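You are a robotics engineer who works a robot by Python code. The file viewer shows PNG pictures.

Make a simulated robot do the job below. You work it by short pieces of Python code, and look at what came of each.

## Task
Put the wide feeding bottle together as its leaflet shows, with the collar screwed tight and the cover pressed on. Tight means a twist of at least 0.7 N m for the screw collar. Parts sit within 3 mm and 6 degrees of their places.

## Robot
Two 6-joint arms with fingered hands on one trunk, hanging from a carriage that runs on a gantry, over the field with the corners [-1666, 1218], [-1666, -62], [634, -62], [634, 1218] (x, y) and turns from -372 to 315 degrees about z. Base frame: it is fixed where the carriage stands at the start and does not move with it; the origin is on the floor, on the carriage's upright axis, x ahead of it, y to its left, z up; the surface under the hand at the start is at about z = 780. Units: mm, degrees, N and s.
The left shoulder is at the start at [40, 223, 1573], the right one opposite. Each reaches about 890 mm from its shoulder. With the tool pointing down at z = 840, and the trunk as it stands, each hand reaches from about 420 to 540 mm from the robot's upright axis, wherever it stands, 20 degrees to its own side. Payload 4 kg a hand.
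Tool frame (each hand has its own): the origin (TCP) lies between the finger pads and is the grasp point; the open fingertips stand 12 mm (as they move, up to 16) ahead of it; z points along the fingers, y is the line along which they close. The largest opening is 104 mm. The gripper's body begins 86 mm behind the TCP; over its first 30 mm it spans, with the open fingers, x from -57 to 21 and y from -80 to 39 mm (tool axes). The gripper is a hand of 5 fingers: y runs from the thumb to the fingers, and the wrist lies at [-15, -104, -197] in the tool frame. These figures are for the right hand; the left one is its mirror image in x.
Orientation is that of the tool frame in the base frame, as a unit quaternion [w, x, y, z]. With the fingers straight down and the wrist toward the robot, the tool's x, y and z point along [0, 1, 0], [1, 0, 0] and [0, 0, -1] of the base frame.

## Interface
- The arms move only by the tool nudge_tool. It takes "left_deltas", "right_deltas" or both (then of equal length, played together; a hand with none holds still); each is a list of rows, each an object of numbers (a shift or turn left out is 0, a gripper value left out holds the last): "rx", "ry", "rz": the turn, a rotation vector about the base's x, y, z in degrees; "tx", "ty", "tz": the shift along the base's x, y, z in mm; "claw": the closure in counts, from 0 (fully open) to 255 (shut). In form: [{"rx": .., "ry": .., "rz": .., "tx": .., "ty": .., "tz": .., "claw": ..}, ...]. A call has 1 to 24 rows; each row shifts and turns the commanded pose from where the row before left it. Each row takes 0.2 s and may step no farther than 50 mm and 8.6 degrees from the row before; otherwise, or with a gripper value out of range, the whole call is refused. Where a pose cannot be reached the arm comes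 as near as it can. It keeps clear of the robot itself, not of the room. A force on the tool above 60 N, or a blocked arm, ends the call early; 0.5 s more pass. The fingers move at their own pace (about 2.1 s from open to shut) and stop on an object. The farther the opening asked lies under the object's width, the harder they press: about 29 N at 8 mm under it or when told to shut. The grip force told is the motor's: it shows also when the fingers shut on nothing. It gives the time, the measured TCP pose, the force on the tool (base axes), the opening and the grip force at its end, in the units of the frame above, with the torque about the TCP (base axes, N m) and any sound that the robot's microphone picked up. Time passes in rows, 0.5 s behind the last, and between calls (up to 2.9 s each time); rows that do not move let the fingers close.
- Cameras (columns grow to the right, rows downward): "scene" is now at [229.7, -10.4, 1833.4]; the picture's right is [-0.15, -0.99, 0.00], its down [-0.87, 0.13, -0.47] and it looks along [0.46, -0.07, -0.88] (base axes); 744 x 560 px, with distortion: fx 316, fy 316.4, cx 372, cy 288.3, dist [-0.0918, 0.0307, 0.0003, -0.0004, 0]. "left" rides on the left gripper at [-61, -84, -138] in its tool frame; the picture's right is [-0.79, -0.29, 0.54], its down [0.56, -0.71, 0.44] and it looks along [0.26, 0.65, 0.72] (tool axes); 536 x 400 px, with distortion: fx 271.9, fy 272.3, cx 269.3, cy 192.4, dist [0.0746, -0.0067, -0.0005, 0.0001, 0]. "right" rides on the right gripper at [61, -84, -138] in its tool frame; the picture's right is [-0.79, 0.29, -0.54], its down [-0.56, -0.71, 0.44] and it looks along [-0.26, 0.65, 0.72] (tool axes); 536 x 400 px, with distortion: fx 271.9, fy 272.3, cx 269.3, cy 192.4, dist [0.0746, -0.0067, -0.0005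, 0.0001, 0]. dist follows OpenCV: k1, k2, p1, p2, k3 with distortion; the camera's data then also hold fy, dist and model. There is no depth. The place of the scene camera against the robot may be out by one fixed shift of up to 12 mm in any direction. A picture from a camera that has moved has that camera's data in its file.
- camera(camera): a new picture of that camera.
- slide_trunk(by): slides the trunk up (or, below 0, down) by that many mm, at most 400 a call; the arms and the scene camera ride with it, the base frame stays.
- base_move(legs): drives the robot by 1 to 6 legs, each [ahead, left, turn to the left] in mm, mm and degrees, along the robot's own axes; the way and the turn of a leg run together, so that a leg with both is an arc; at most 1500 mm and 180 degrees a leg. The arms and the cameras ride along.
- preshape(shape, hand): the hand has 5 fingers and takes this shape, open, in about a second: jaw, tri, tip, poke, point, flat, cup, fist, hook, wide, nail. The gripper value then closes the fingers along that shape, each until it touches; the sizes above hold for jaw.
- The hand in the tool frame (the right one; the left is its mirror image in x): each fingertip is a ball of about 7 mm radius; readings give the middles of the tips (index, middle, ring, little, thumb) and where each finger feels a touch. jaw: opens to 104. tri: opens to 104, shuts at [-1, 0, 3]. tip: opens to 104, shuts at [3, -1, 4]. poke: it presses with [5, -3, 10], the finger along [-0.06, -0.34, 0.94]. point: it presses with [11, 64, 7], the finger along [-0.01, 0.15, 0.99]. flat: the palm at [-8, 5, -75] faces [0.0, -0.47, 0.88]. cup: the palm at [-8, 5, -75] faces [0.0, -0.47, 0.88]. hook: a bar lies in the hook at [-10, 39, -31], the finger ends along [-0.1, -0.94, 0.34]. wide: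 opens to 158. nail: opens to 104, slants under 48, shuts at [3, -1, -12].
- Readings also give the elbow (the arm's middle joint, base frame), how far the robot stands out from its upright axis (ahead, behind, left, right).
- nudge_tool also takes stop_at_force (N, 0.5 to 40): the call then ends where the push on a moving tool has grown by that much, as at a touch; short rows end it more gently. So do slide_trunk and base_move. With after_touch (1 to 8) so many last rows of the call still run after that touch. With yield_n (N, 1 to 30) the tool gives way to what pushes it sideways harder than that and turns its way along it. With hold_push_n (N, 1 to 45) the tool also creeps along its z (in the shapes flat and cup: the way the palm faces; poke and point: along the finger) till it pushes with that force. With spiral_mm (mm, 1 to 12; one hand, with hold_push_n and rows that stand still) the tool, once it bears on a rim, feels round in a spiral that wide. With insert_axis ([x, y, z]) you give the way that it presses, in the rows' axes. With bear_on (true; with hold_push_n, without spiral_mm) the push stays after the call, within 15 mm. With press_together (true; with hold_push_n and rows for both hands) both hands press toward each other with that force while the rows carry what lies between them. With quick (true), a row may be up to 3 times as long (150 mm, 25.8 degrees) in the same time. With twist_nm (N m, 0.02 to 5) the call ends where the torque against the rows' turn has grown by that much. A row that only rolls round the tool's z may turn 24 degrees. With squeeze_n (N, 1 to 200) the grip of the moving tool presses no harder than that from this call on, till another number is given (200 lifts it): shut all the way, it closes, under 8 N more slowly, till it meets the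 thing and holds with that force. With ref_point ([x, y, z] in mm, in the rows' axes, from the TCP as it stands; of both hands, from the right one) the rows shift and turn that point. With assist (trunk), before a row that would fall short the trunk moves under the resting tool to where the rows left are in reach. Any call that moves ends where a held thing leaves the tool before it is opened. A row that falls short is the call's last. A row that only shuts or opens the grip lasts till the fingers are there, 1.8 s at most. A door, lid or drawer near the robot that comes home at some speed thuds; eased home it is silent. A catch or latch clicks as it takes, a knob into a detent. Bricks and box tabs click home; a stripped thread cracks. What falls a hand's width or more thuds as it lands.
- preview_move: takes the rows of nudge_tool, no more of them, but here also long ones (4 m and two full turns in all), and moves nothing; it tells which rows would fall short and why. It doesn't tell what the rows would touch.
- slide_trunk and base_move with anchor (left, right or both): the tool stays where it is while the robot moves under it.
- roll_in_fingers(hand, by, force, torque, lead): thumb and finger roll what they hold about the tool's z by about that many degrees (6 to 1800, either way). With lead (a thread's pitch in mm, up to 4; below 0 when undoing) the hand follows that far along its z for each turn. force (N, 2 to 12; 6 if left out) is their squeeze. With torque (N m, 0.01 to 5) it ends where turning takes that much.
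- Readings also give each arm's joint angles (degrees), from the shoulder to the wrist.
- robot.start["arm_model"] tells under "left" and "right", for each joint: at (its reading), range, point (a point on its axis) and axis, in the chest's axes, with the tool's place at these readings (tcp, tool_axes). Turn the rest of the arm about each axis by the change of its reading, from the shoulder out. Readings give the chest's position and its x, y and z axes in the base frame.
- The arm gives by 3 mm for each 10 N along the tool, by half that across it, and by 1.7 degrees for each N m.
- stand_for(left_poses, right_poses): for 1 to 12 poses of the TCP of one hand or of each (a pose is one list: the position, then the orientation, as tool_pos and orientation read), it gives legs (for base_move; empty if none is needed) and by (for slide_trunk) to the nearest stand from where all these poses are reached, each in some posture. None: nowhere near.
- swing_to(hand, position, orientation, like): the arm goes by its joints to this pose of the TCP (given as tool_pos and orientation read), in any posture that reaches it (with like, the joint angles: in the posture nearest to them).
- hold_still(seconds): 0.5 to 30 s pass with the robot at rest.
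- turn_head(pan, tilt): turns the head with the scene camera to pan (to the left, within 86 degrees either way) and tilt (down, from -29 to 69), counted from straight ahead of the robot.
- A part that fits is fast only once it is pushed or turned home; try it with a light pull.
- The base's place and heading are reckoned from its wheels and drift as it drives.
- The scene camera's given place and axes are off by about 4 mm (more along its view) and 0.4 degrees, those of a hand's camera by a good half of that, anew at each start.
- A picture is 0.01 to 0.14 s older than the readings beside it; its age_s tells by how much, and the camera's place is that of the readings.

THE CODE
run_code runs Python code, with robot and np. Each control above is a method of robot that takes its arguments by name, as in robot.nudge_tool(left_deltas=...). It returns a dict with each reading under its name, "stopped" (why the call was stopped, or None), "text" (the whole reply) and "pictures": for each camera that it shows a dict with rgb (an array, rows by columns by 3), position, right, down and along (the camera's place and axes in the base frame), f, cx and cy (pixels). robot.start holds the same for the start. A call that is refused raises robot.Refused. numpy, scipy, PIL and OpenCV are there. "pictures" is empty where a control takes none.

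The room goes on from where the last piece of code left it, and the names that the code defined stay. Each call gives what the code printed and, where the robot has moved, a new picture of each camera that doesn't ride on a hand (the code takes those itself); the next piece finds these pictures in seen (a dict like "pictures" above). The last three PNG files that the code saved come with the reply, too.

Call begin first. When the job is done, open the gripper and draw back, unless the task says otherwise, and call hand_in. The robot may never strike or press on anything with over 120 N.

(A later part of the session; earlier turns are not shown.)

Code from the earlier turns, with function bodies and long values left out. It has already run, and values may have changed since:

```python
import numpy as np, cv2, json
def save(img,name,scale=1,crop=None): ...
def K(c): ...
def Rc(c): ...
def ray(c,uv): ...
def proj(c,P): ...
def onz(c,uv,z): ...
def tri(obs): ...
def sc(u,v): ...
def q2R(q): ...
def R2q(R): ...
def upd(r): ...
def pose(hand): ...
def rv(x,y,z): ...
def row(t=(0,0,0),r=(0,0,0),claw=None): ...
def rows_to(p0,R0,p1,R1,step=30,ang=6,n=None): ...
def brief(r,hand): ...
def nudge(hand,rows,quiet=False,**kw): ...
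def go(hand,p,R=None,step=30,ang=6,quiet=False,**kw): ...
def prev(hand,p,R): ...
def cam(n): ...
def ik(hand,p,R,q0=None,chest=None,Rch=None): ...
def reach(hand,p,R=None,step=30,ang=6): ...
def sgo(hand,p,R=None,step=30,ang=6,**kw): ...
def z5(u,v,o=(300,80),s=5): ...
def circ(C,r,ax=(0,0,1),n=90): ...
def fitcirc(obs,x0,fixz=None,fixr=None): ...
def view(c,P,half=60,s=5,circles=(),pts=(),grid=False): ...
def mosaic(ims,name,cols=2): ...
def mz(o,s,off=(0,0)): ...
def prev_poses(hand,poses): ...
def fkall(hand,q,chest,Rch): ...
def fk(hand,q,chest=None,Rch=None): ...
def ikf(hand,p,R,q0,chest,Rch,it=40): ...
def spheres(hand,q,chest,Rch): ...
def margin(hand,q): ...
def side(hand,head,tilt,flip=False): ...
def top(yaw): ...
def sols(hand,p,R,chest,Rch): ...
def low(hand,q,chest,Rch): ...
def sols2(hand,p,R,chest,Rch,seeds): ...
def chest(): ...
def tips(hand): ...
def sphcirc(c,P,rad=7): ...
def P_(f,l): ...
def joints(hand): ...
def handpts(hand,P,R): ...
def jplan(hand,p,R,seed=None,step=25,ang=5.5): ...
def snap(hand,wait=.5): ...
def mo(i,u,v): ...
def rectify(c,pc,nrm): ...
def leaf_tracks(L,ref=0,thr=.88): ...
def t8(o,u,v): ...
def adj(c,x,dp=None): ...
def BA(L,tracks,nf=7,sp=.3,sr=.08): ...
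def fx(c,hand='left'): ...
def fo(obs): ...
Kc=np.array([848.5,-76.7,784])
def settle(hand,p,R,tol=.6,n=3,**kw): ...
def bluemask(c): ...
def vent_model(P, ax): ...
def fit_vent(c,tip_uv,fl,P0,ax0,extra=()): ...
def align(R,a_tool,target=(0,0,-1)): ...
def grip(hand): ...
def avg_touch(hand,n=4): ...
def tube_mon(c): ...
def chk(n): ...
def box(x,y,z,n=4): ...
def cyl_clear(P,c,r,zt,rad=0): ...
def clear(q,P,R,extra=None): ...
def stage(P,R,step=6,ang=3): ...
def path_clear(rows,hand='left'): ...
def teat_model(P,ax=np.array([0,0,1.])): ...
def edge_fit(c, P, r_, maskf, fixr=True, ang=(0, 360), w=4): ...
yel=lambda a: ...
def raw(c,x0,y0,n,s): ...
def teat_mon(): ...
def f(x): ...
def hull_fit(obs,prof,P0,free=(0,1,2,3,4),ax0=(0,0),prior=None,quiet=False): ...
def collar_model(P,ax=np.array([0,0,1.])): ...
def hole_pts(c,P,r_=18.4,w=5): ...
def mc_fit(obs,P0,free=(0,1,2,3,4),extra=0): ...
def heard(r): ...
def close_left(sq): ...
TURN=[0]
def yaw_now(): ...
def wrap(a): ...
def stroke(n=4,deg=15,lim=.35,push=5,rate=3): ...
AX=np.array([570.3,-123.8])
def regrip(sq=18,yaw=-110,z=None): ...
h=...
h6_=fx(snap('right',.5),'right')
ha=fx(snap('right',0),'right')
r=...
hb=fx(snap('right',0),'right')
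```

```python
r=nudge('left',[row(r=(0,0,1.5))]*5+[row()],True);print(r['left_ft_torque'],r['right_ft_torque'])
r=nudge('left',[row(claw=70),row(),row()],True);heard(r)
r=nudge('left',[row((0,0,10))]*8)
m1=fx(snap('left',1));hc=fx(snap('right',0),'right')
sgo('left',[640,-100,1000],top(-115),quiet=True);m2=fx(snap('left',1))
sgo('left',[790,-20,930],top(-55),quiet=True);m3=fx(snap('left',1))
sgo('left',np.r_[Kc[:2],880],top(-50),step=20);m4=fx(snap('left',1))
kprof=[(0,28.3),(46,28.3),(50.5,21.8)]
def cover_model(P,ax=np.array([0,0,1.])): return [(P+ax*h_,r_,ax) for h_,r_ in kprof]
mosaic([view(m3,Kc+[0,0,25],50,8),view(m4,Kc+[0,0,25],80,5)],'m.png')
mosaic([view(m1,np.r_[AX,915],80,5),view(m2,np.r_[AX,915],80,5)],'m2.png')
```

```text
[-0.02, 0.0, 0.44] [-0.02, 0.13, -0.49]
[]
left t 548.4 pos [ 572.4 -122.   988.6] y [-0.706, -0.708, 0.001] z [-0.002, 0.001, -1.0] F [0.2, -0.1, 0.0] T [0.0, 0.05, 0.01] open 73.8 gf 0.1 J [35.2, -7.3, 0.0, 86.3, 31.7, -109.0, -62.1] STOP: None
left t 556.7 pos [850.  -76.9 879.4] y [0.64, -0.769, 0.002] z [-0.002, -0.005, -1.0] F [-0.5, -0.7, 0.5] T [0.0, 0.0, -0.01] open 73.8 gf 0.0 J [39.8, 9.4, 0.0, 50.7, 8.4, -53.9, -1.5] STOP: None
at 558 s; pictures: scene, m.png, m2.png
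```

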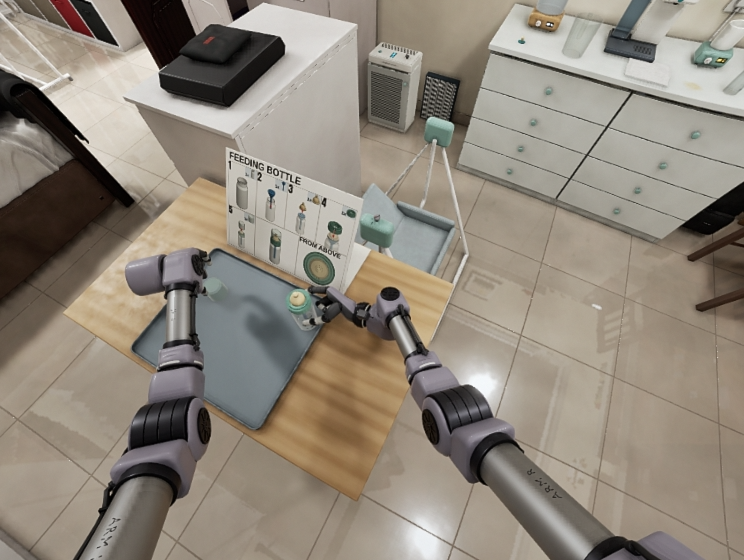

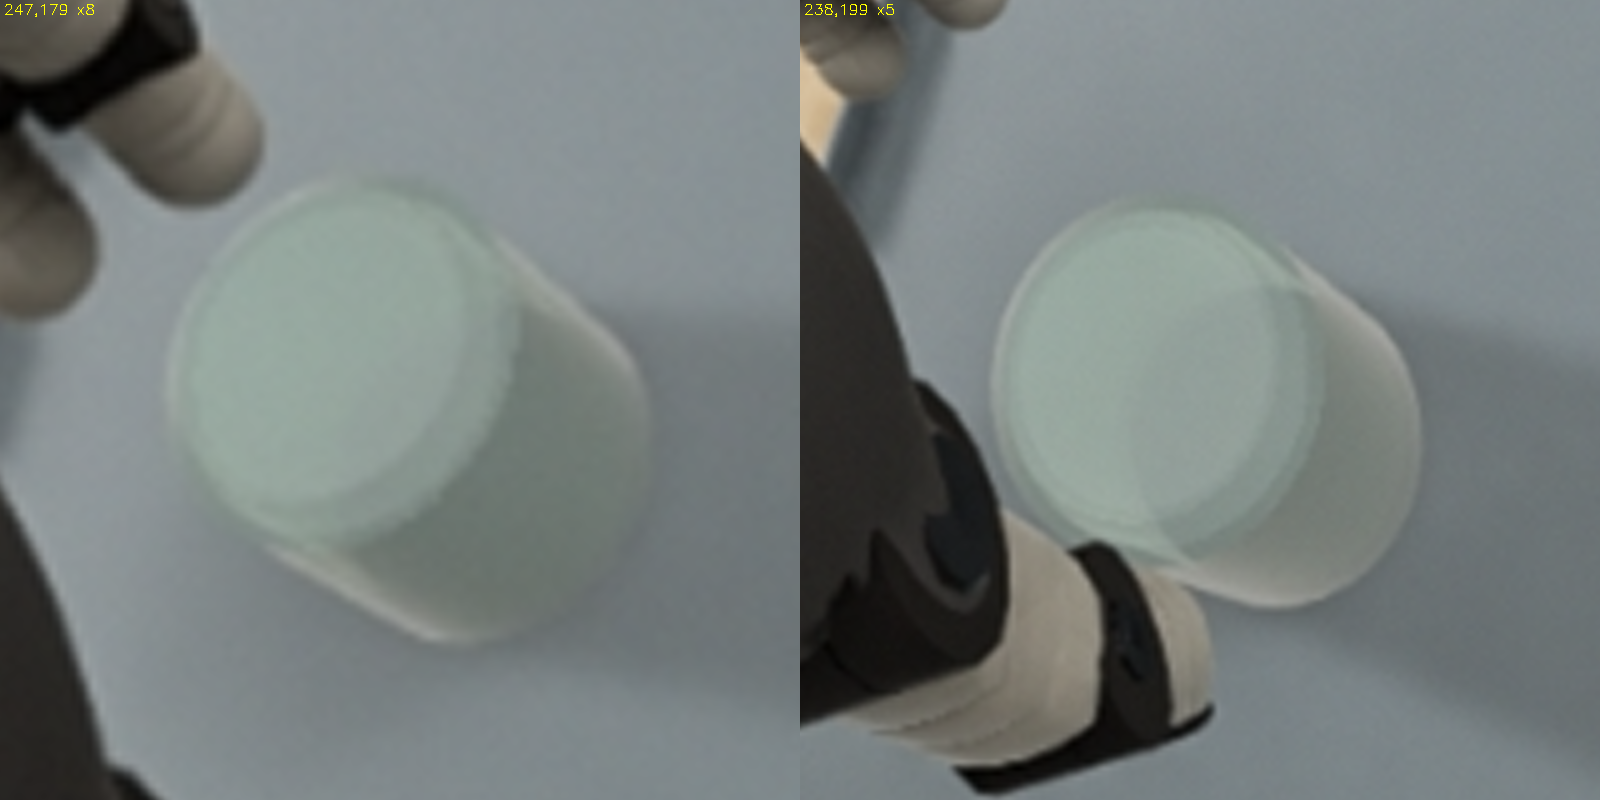

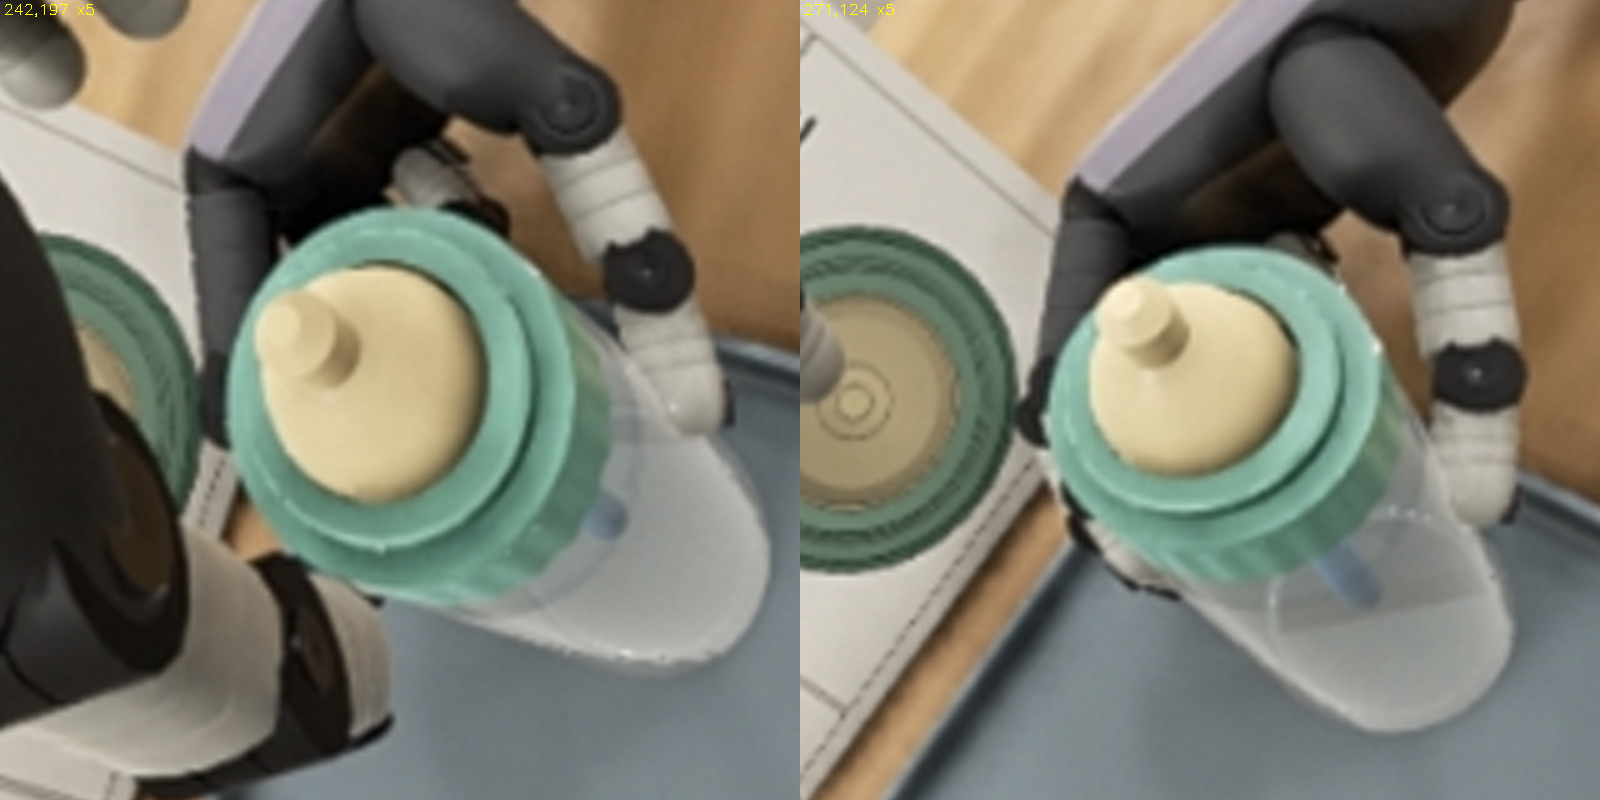

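```python
A=mz((247,179),8);A4=mz((238,199),5,(800,0))
ct_=[(m3,P_(A,[(192,375),(225,280),(300,210),(375,190),(445,230),(467,305),(440,400),(360,480),(285,502),(215,460)])),(m4,P_(A4,[(1013,375),(1045,280),(1150,212),(1235,245),(1277,350),(1250,450),(1190,510),(1125,522),(1045,470)]))]
print('top',fitcirc(ct_,[848,-77,834,21.8]))
cs_=[(m3,P_(A,[(165,390),(200,275),(280,200),(350,175),(522,320),(495,430),(420,510),(330,548)])),(m4,P_(A4,[(992,385),(1020,285),(1090,215),(1150,195),(1325,350),(1305,450),(1250,525),(1195,557)]))]
print('chamfer',fitcirc(cs_,[848,-77,830,27]))
cb2=[(m3,P_(A,[(440,644),(510,633),(590,585),(640,505),(652,430),(635,370)])),(m4,P_(A4,[(1275,608),(1350,580),(1405,515),(1421,440),(1405,360),(1130,420),(1160,335),(1250,287)]))]
print('base',fitcirc(cb2,[848,-77,784,27]),fitcirc(cb2,[848,-77,784,27],fixz=784))
A1=mz((242,197),5);A2=mz((271,124),5,(800,0))
st=[(m1,P_(A1,[(530,385),(505,470),(450,528),(380,550),(305,528),(262,470),(505,290)])),(m2,P_(A2,[(1338,370),(1310,445),(1250,498),(1180,512),(1110,490),(1320,305)]))]
print('step',fitcirc(st,[571,-124,922,23.5]))
print('tip',tri([(m1,A1(280,322)),(m2,A2(1126,302))]))
```

```text
top (array([849.5, -77.9, 831.1,  22.4]), 0.58)
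chamfer (array([850.5, -77.8, 826.2,  28.1]), 0.36)
base (array([848.8, -76.7, 782.3,  27. ]), 0.62) (array([848. , -76.5, 784. ,  26.9]), 0.64)
step (array([ 567.7, -128.5,  916.2,   26.2]), 0.61)
tip (array([ 566.9, -131.6,  944.2]), [array([ 1.1, -0. ]), array([-1. , -0.2])])
at 558 s; pictures: none, as the robot has not moved
```

```python
for c,pts in st: print(fitcirc([(c,pts)],[571,-124,922,23.5],fixz=922))
print(onz(m1,A1(280,322),954),onz(m2,A2(1126,302),954))
Kc=np.array([849,-77.3,784]);kprof=[(0,27.2),(42.5,27.5),(47.3,22.4)]
RK=top(-50);GK=Kc+[0,0,36.5]-RK@np.array([.5,0,0])
print(reach('left',GK,RK))
r=nudge('left',[row(claw=60),row()],True)
sgo('left',GK+[0,0,28],RK,step=10,quiet=True);upd(robot.hold_still(seconds=.7))
r=go('left',GK,RK,step=5,stop_at_force=3)
upd(robot.hold_still(seconds=.6));P0,R0=pose('left');print(R0.T@(Kc-P0))
r=nudge('left',[row(claw=100),row()],True,squeeze_n=10);grip('left')
r=nudge('left',[row(claw=116),row()],True,squeeze_n=10);grip('left')
r=nudge('left',[row(claw=255),row(),row()],True,squeeze_n=10);grip('left')
r=nudge('left',[row(claw=255),row(),row()],squeeze_n=18);avg_touch('left',2)
n1=fx(snap('left',0))
mosaic([view(n1,Kc+[0,0,25],90,5,cover_model(Kc))],'m.png',1)
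```

```text
(array([ 568.5, -125.7,  922. ,   25.3]), 0.42)
(array([ 568.7, -124.1,  922. ,   25.1]), 0.28)
[ 568.1 -126.7  954. ] [ 569.1 -124.1  954. ]
(True, 'every row is in reach')
left t 562.5 pos [850.  -78.9 821.3] y [0.646, -0.763, -0.005] z [-0.005, 0.002, -1.0] F [0.3, 0.1, 0.4] T [0.01, 0.0, 0.01] open 77.2 gf 0.1 J [45.2, 8.3, 0.0, 30.0, 8.3, -38.9, -3.5] STOP: None
[ 0.1 -1.2 37. ]
  open 63.7 gf 0.1 touch None tips [[-9.0, 38.9, 4.4], [10.1, 39.0, 4.7], [26.4, -7.5, -56.4], [41.8, -9.7, -62.7], [0.0, -39.8, 3.2]]
  open 56.2 gf 0.0 touch None tips [[-8.9, 35.7, 3.0], [10.2, 35.3, 4.0], [26.1, -7.1, -55.1], [42.6, -10.1, -62.1], [-0.6, -36.2, 2.7]]
  open 47.2 gf 10.2 touch [[-6.6, 26.4, 4.1], [8.0, 27.3, 3.8], None, None, [1.6, -27.2, 3.4]] tips [[-7.7, 29.7, 3.5], [10.7, 31.4, 4.6], [25.9, -7.2, -60.0], [41.4, -10.5, -65.9], [-0.6, -31.9, 2.7]]
left t 567.9 pos [849.9 -77.6 820.4] y [0.646, -0.763, -0.005] z [-0.005, 0.002, -1.0] F [-0.4, 0.4, 0.6] T [0.01, 0.03, 0.03] open 44.9 gf 17.8 J [45.2, 8.3, 0.0, 30.0, 8.3, -38.9, -3.5] STOP: None
 gf 18.5 open 44.6 touch [[-7.2, 25.0, 3.8], [9.0, 27.4, 3.6], [nan, nan, nan], [nan, nan, nan], [0.8, -27.1, 3.0]] tips [[-7.7, 29.7, 3.5], [10.7, 31.4, 4.6], [-0.6, -31.9, 2.7]]
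at 569 s; pictures: scene, m.png
```

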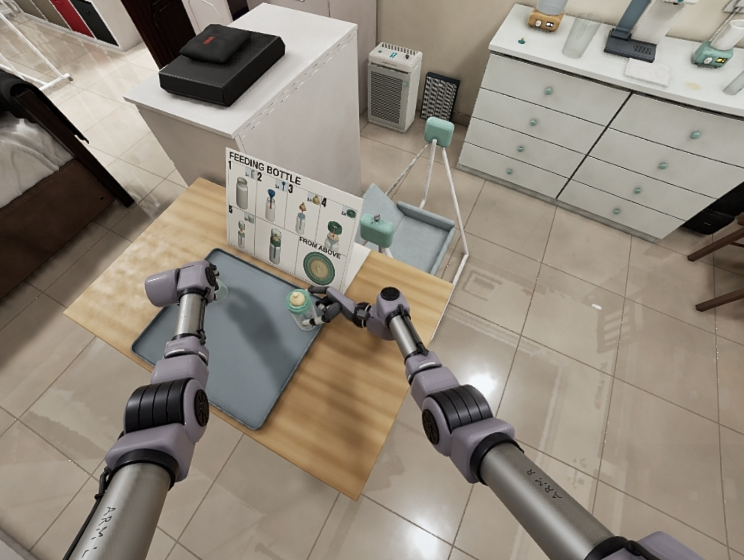

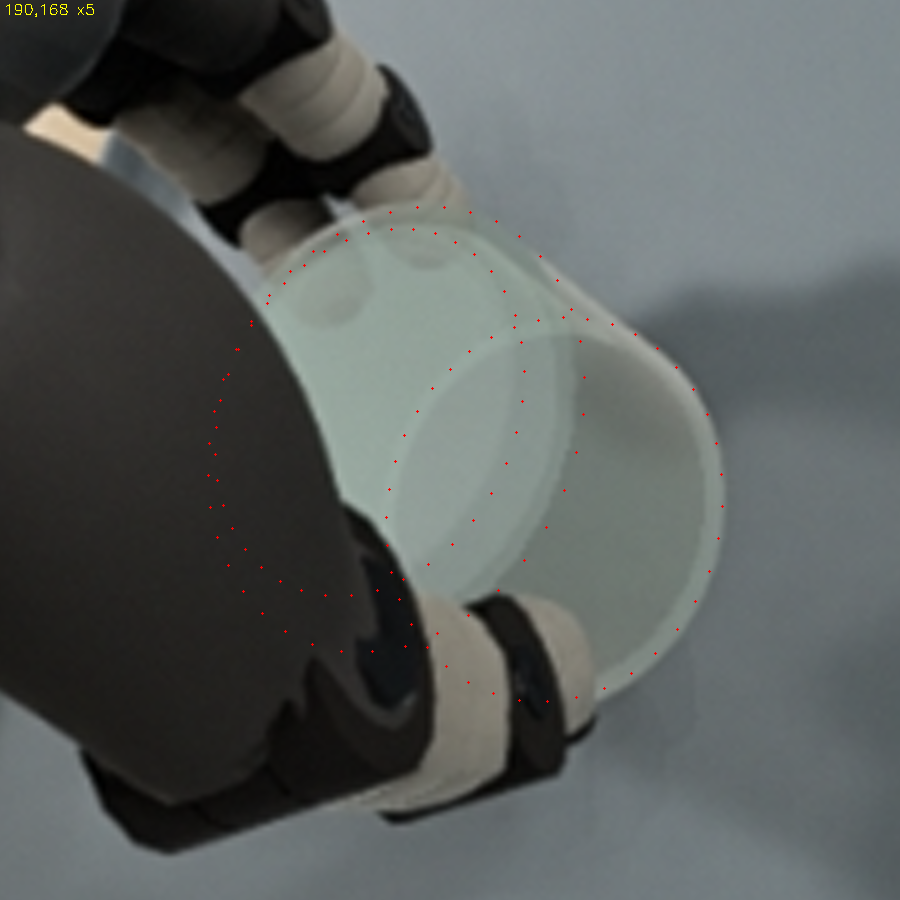

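```python
P0,R0=pose('left');kv_t=np.array([.6,-.6,P0[2]-784]);kv_a=R0.T@np.array([0,0,1.])
r=nudge('left',[row((0,0,2))]*4+[row()],True);grip('left')
n2=fx(snap('left',.5))
r=go('left',np.r_[P0[:2]+[-20,0],900],R0,step=8,quiet=True)
RK2=align(top(-113),kv_a,(0,0,1));BX=np.array([569,-124.5])
PA=np.r_[BX,964]-RK2@kv_t
Pm=np.array([720,-100,PA[2]])
print(reach('left',Pm,top(-90)))
r=go('left',Pm,top(-90),step=8,ang=3,quiet=True);grip('left')
print(reach('left',PA,RK2))
r=go('left',PA,RK2,step=8,ang=3);grip('left')
n3=fx(snap('left',1));hc=fx(snap('right',0),'right');P0,R0=pose('left')
mosaic([raw(n1,190,168,180,4),raw(n2,190,168,180,4)],'m2.png')
mosaic([view(n3,np.r_[BX,960],100,4,cover_model(P0+R0@kv_t)),view(hc,np.r_[BX,950],100,4,cover_model(P0+R0@kv_t))],'m.png')
```

```text
open 44.6 gf 17.8 touch [[-6.9, 24.6, 4.1], [9.5, 27.2, 3.9], None, None, [0.7, -27.0, 2.8]] tips [[-7.7, 29.7, 3.5], [10.7, 31.4, 4.6], [27.2, -5.3, -64.5], [43.2, -7.8, -69.7], [-0.6, -31.9, 2.7]]
(True, 'every row is in reach')
  open 44.2 gf 18.2 touch [[-6.9, 24.5, 4.1], [9.4, 26.7, 4.0], None, None, [1.6, -26.8, 3.0]] tips [[-7.7, 29.7, 3.5], [10.7, 31.4, 4.6], [26.8, -3.7, -64.6], [43.3, -7.5, -71.5], [0.0, -31.8, 3.1]]
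(True, 'every row is in reach')
left t 582.2 pos [ 565.7 -125.   998.9] y [-0.392, -0.92, 0.002] z [-0.0, -0.002, -1.0] F [-0.7, -0.5, -0.5] T [0.05, 0.04, -0.02] open 44.2 gf 17.6 J [30.0, -11.5, 0.0, 95.7, 19.8, -102.4, -45.8] STOP: None
  open 44.2 gf 17.6 touch [[-6.7, 25.3, 4.5], [8.7, 26.6, 4.3], None, None, [0.7, -27.0, 3.6]] tips [[-7.7, 29.7, 3.5], [10.7, 31.4, 4.6], [26.8, -3.7, -64.6], [43.3, -7.5, -71.5], [0.0, -31.8, 3.1]]
at 583 s; pictures: scene, m2.png, m.png
```

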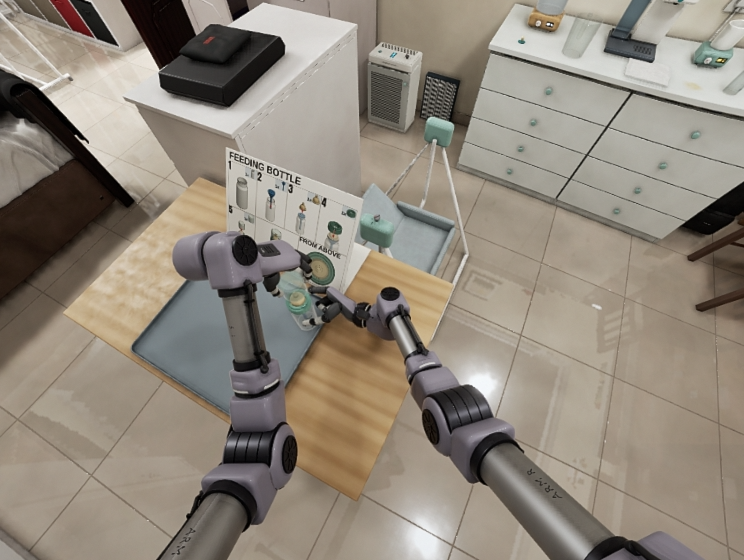

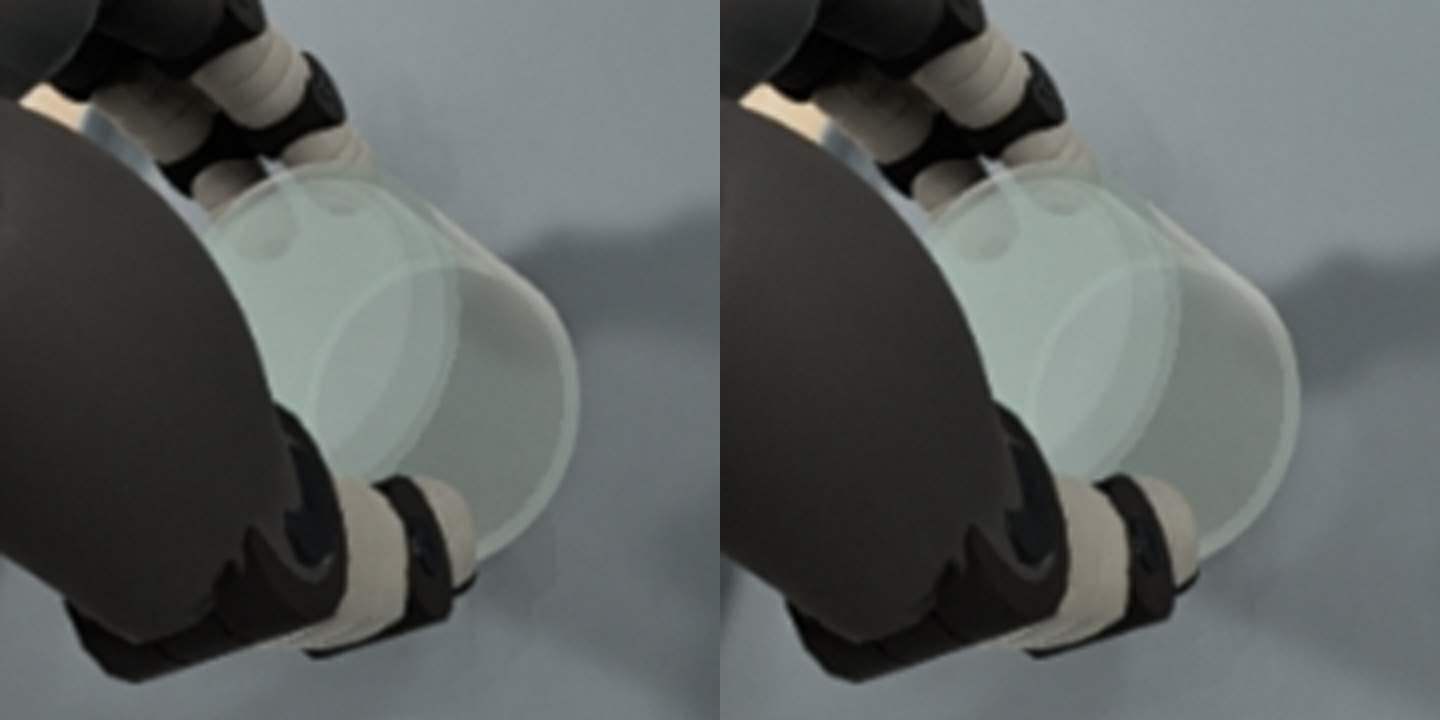

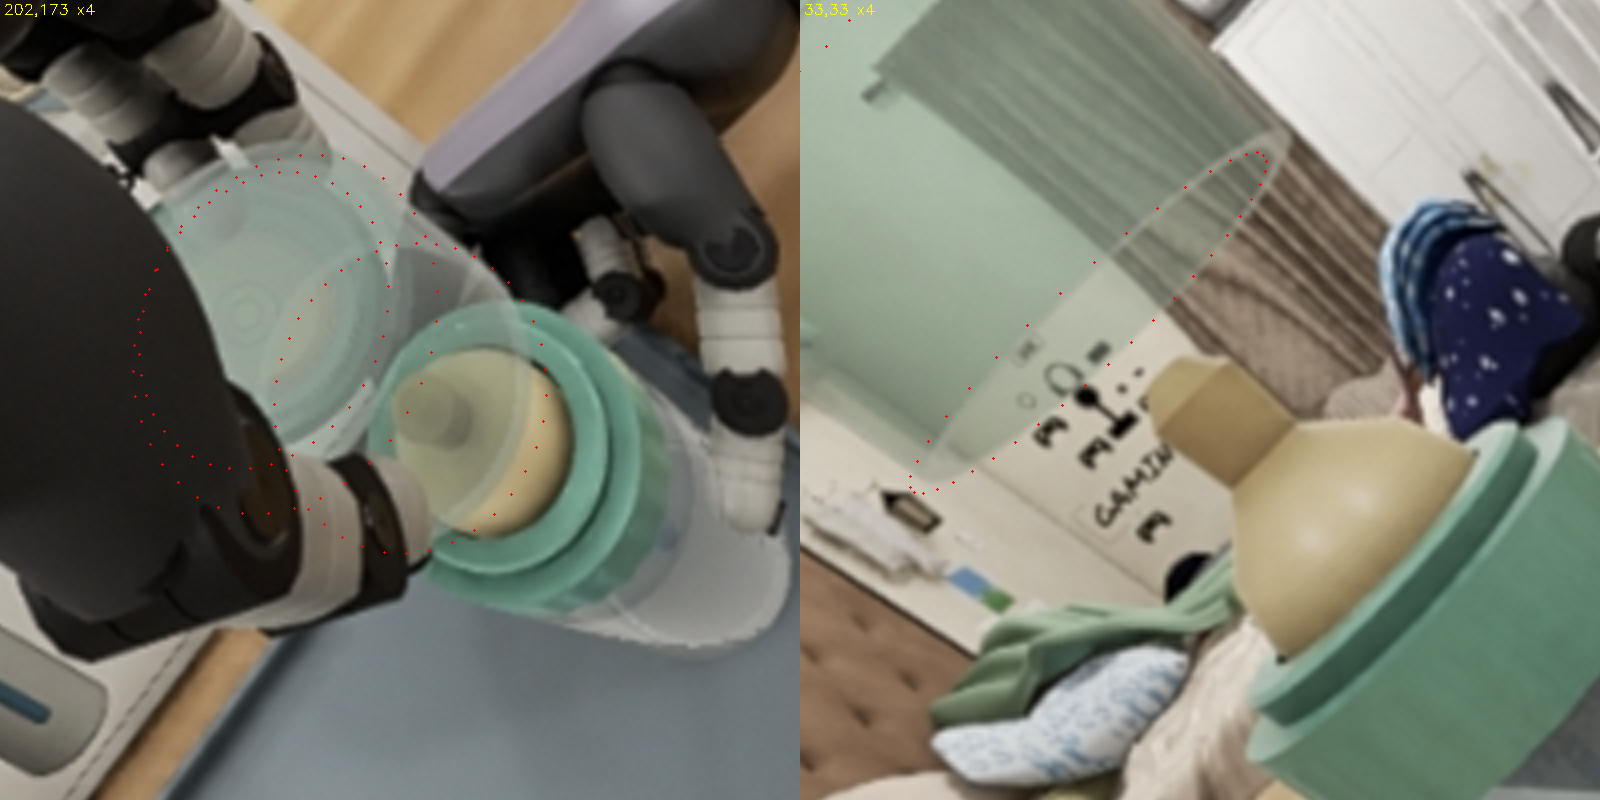

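```python
r=nudge('left',[row((.3,0,-3.5))]*10,stop_at_force=2)
n4=fx(snap('left',1));hc=fx(snap('right',0),'right');P0,R0=pose('left')
mosaic([view(n4,np.r_[BX,930],67,6)[0][:800,:800],view(hc,np.r_[BX,930],80,5)],'m.png')
```

```text
left t 585.7 pos [ 570.7 -124.6  964.1] y [-0.392, -0.92, 0.0] z [-0.002, 0.0, -1.0] F [0.6, -0.2, -0.2] T [0.02, -0.02, -0.01] open 44.2 gf 18.1 J [27.9, -10.4, 0.0, 92.3, 20.6, -97.4, -48.0] STOP: None
at 587 s; pictures: scene, m.png
```

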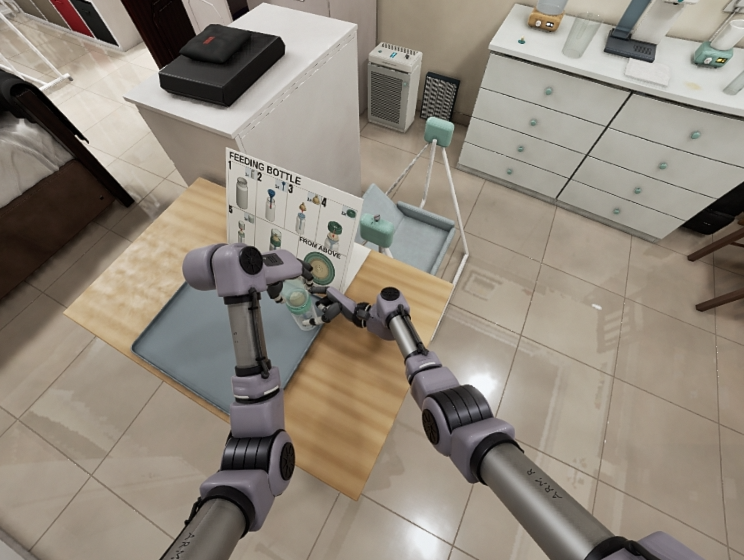

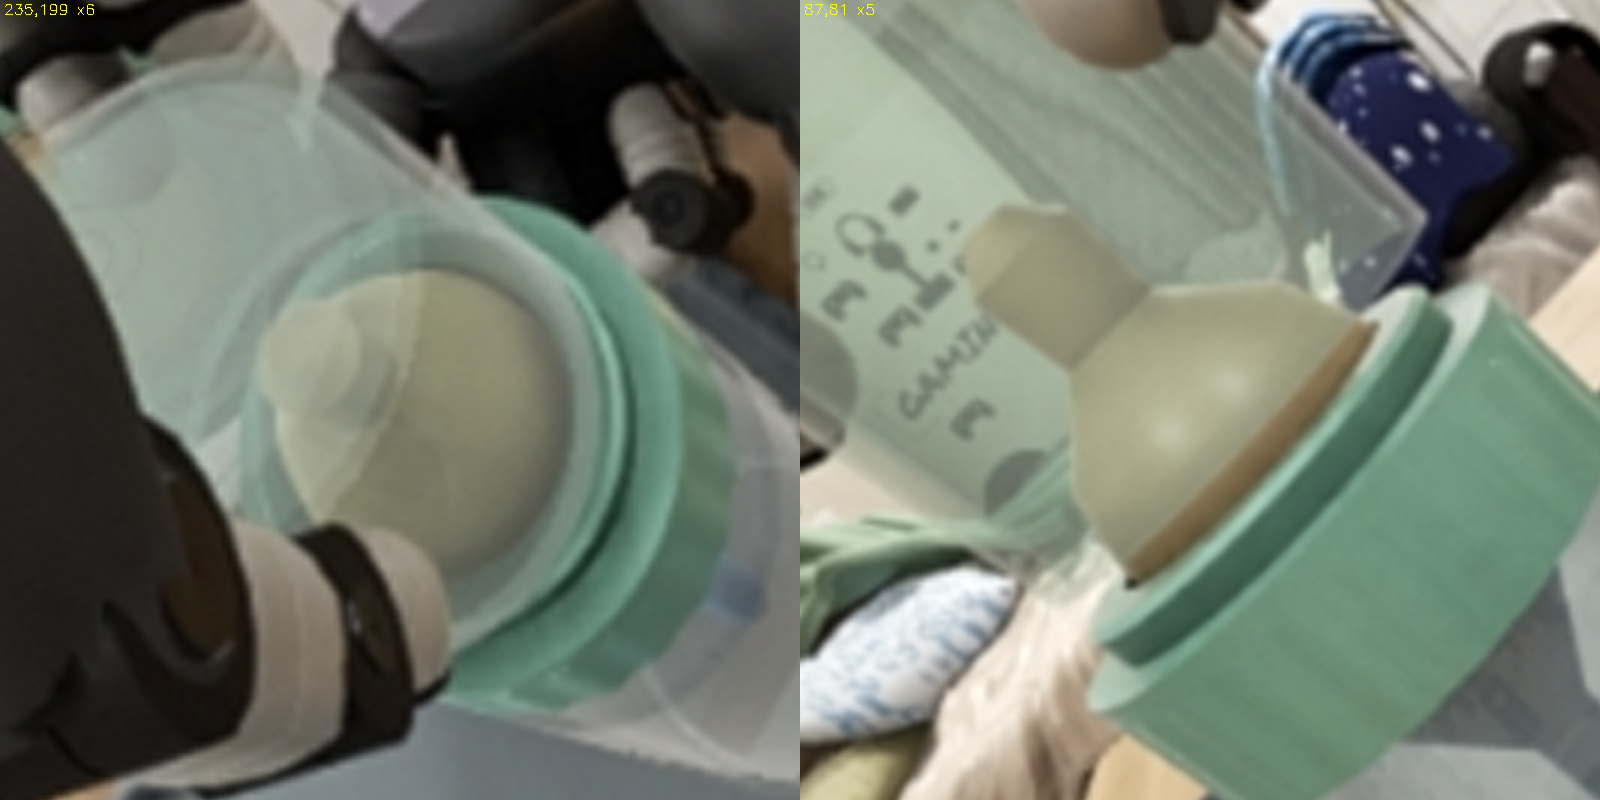

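```python
A=mz((235,199),6);Ar=mz((87,81),5,(800,0))
An=mz((190,168),5)
rim_in_hand=P_(An,[(640,338),(695,390),(722,460),(724,530),(700,605),(655,665),(610,695)])   # from the picture on the tray; the cover has not moved in the hand
top_in_hand=P_(An,[(290,250),(350,213),(420,203),(576,370),(570,450),(540,530),(490,592)])
obs=[(n4,(0,27.2),rim_in_hand),(n4,(42.5,27.4),top_in_hand),(hc,(0,27.2),P_(Ar,[(1428,218),(1410,255),(1365,322),(1300,392),(1220,478),(1130,563),(1075,598),(1050,600)]))]
Pk,ak=mc_fit(obs,P0+R0@kv_t)
Pk0,_=mc_fit(obs,P0+R0@kv_t,free=(0,1,2))
ob2=[(hc,(25,24.8),P_(Ar,[(1424,290),(1415,320),(1370,385),(1290,475),(1200,568),(1130,628),(1095,642)])),
(hc,(20.3,29.3),P_(Ar,[(1487,288),(1470,350),(1400,452),(1300,560),(1190,660),(1105,708),(1088,700)])),
(n4,(20.3,29.3),P_(A,[(500,198),(590,235),(660,320),(683,420),(665,520),(610,610),(530,672)])),
(n4,(25,24.8),P_(A,[(612,340),(625,420),(605,510),(550,592)]))]
Pq,aq=mc_fit(ob2,np.r_[BX,897]);Pq0,_=mc_fit(ob2,np.r_[BX,897],free=(0,1,2))
print('rim - step top',Pk-(Pq+25*aq),Pk0-Pq0-[0,0,25])
cs=cover_model(Pk,ak)+[(Pq+25*aq,24.8,aq),(Pq+20.3*aq,29.3,aq)]
mosaic([view(n4,np.r_[BX,930],67,6,cs)[0][:800,:800],view(hc,np.r_[BX,930],80,5,cs)],'m.png')
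```

```text
fit [ 571.1 -127.1  926.9   -1.3   -1.6] rms 1.72
fit [ 570.8 -127.9  926.6    0.     0. ] rms 1.98
fit [ 568.5 -123.7  897.3   -1.5   -1.2] rms 0.98
fit [ 567.8 -124.4  896.8    0.     0. ] rms 1.15
rim - step top [ 3.3 -2.9  4.6] [ 2.9 -3.5  4.7]
at 587 s; pictures: m.png
```

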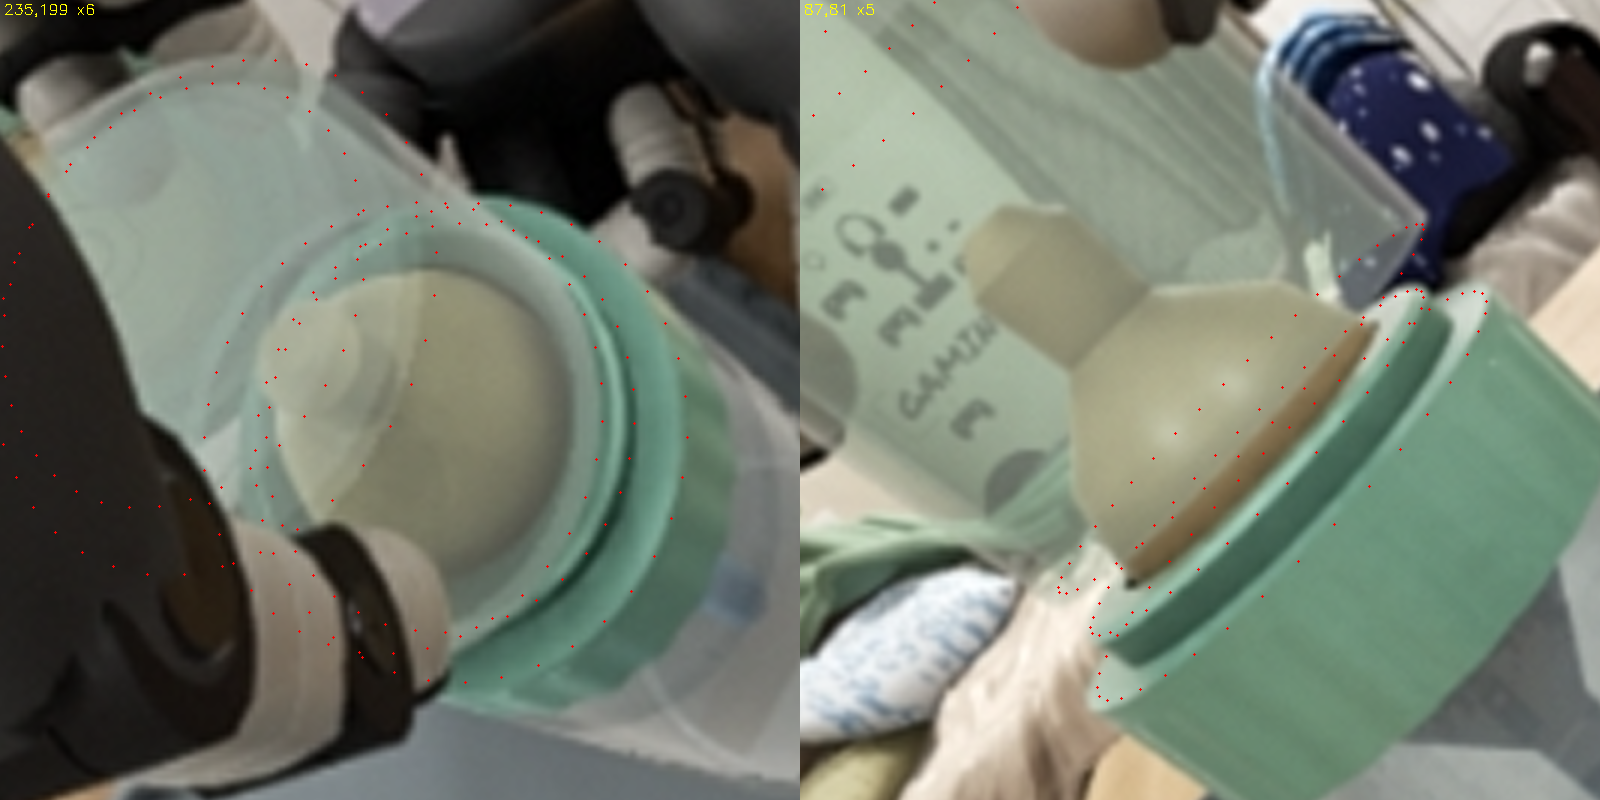

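```python
def lat(c):
    d=np.r_[BX,0]-c['position'];d[2]=0;d/=np.linalg.norm(d);return np.array([d[1],-d[0],0])
kl,_=mc_fit([(n4,(0,27.2),rim_in_hand+P_(A,[(200,400),(240,320),(310,240),(400,203)]))],Pk0,free=(0,1,2))
ql,_=mc_fit([ob2[2],(n4,(20.3,29.3),P_(A,[(243,440),(250,520)]))],Pq0,free=(0,1,2))
tl_=onz(n4,A(290,348),954)
kr,_=mc_fit([obs[2]],Pk0,free=(0,1,2));qr,_=mc_fit(ob2[:2],Pq0,free=(0,1,2))
ll,lr=lat(n4),lat(hc);print(np.round(ll,2).tolist(),np.round(lr,2).tolist())
print('left lateral',(kl-ql)@ll,(kl-tl_)@ll,'right lateral',(kr-qr)@lr,'right gap',kr-qr-[0,0,25])
off=np.linalg.solve(np.array([ll[:2],lr[:2]]),[(kl-ql)@ll,(kr-qr)@lr]);print(off)
```

```text
fit [ 571.6 -126.   928.4    0.     0. ] rms 0.43
fit [ 568.1 -122.9  901.8    0.     0. ] rms 0.21
fit [ 560.8 -128.1  927.4    0.     0. ] rms 0.71
fit [ 563.  -124.9  897.6    0.     0. ] rms 0.69
[-0.97, -0.23, 0.0] [0.17, -0.99, 0.0]
left lateral -2.7377741488304523 -1.7762150167247142 right lateral 2.7450030971363564 right gap [-2.3 -3.2  4.8]
[ 3.3 -2.2]
at 587 s; pictures: none, as the robot has not moved
```

```python
r=nudge('left',[row((-1.45,1.15,0))]*2+[row((0,0,-1.25))]*2+[row()],stop_at_force=2)
n5=fx(snap('left',1));hc=fx(snap('right',0),'right');P0,R0=pose('left')
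mosaic([raw(n5,235,199,133,6),raw(hc,87,81,160,5)[:798,:798]],'m.png')
```

```text
left t 588.2 pos [ 567.4 -122.3  963. ] y [-0.392, -0.92, 0.002] z [-0.0, -0.002, -1.0] F [0.4, -0.3, -0.3] T [-0.01, -0.02, 0.01] open 44.2 gf 18.2 J [27.3, -10.7, 0.0, 92.9, 20.3, -97.5, -48.1] STOP: None
at 589 s; pictures: scene, m.png
```

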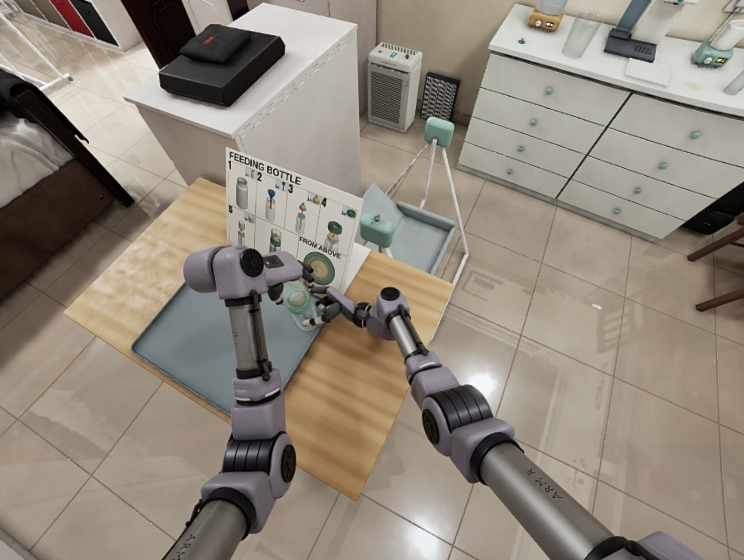

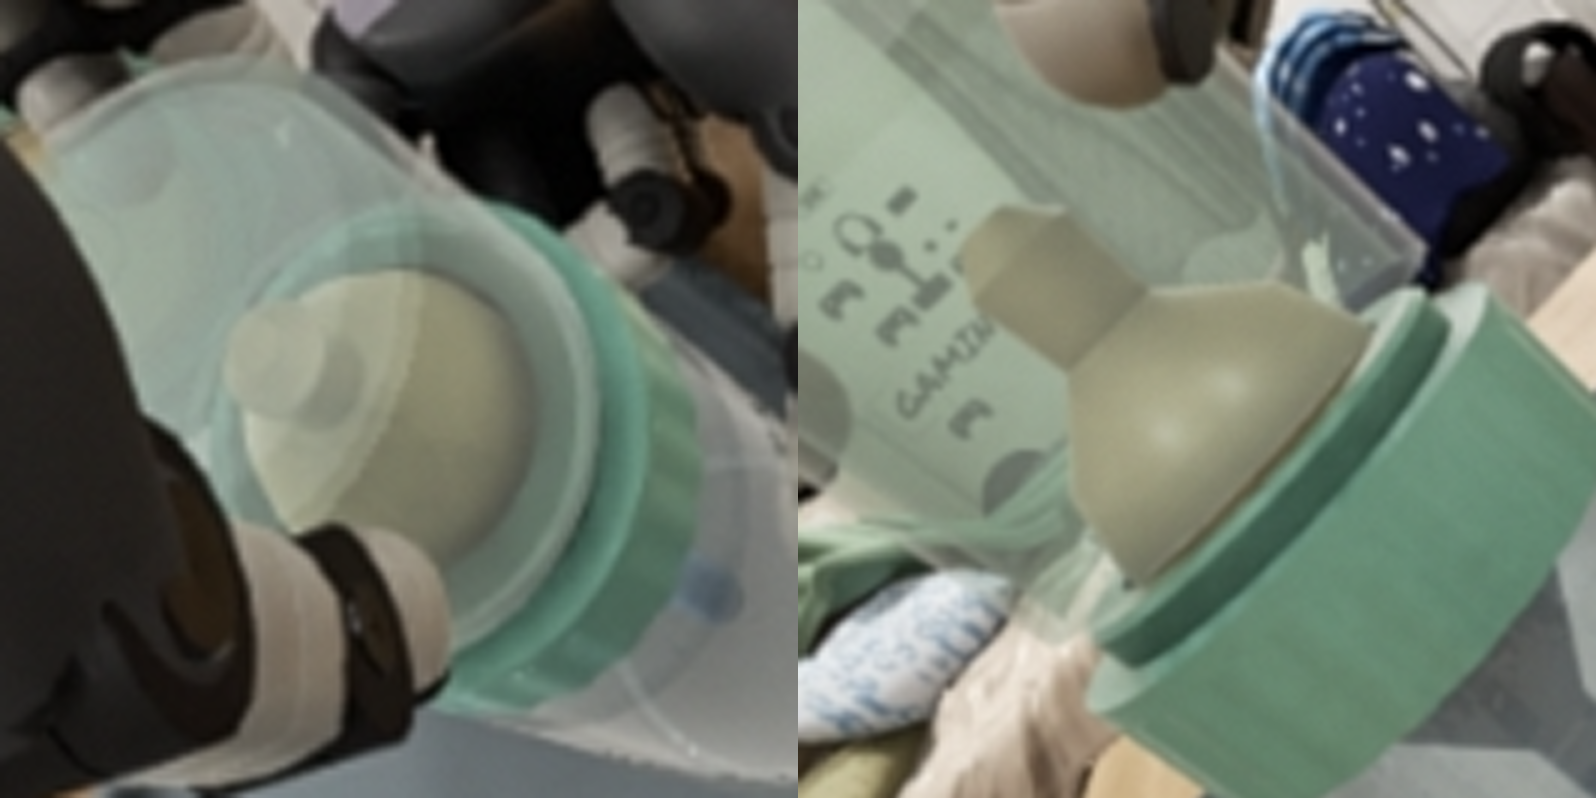

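```python
kl,_=mc_fit([(n5,(0,27.2),rim_in_hand+P_(A,[(200,400),(240,320),(310,240),(400,203)]))],Pk0+[-3,2,-2],free=(0,1,2))
ql,_=mc_fit([(n5,(20.3,29.3),P_(A,[(490,203),(555,240),(620,330),(645,420),(630,520),(580,610),(500,668),(210,440)]))],Pq0,free=(0,1,2))
tl_=onz(n5,A(258,345),954);print((kl-ql)@ll,(kl-tl_)@ll)
off=np.linalg.solve(np.array([ll[:2],lr[:2]]),[.5*((kl-ql)@ll+(kl-tl_)@ll),.6]);print(off)
r=nudge('left',[row((-off[0],-off[1],0)),row()],True)
r=nudge('left',[row((0,0,-.7))]*14,stop_at_force=4);heard(r)
r=upd(robot.hold_still(seconds=1));print(r['left_mean force'],r['right_mean force'])
n6=fx(snap('left',0));hc=fx(snap('right',0),'right')
mosaic([raw(n6,235,199,133,6),raw(hc,87,81,160,5)[:798,:798]],'m.png')
```

```text
fit [ 568.9 -122.4  925.6    0.     0. ] rms 0.44
fit [ 568.4 -121.5  901.2    0.     0. ] rms 0.38
-0.3042932087539045 -0.37781416720660393
[ 0.5 -0.5]
left t 593.4 pos [ 566.9 -122.6  955.7] y [-0.39, -0.921, 0.0] z [0.0, -0.0, -1.0] F [-0.2, -0.7, 0.7] T [0.01, 0.01, 0.08] open 44.1 gf 18.0 J [26.8, -10.6, 0.0, 92.4, 20.3, -96.6, -48.5] STOP: stopped in row 14 (left hand): the force on the tool changed by as much as was asked; the commanded pose now lies on the row's line, as far along as the tool got
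['heard: snap', "stopped in row 14 (left hand): the force on the tool changed by as much as was asked; the commanded pose now lies on the row's line, as far along as the tool got"]
[-0.64, 0.2, 0.66] [0.01, 0.13, 0.77]
at 594 s; pictures: scene, m.png
```

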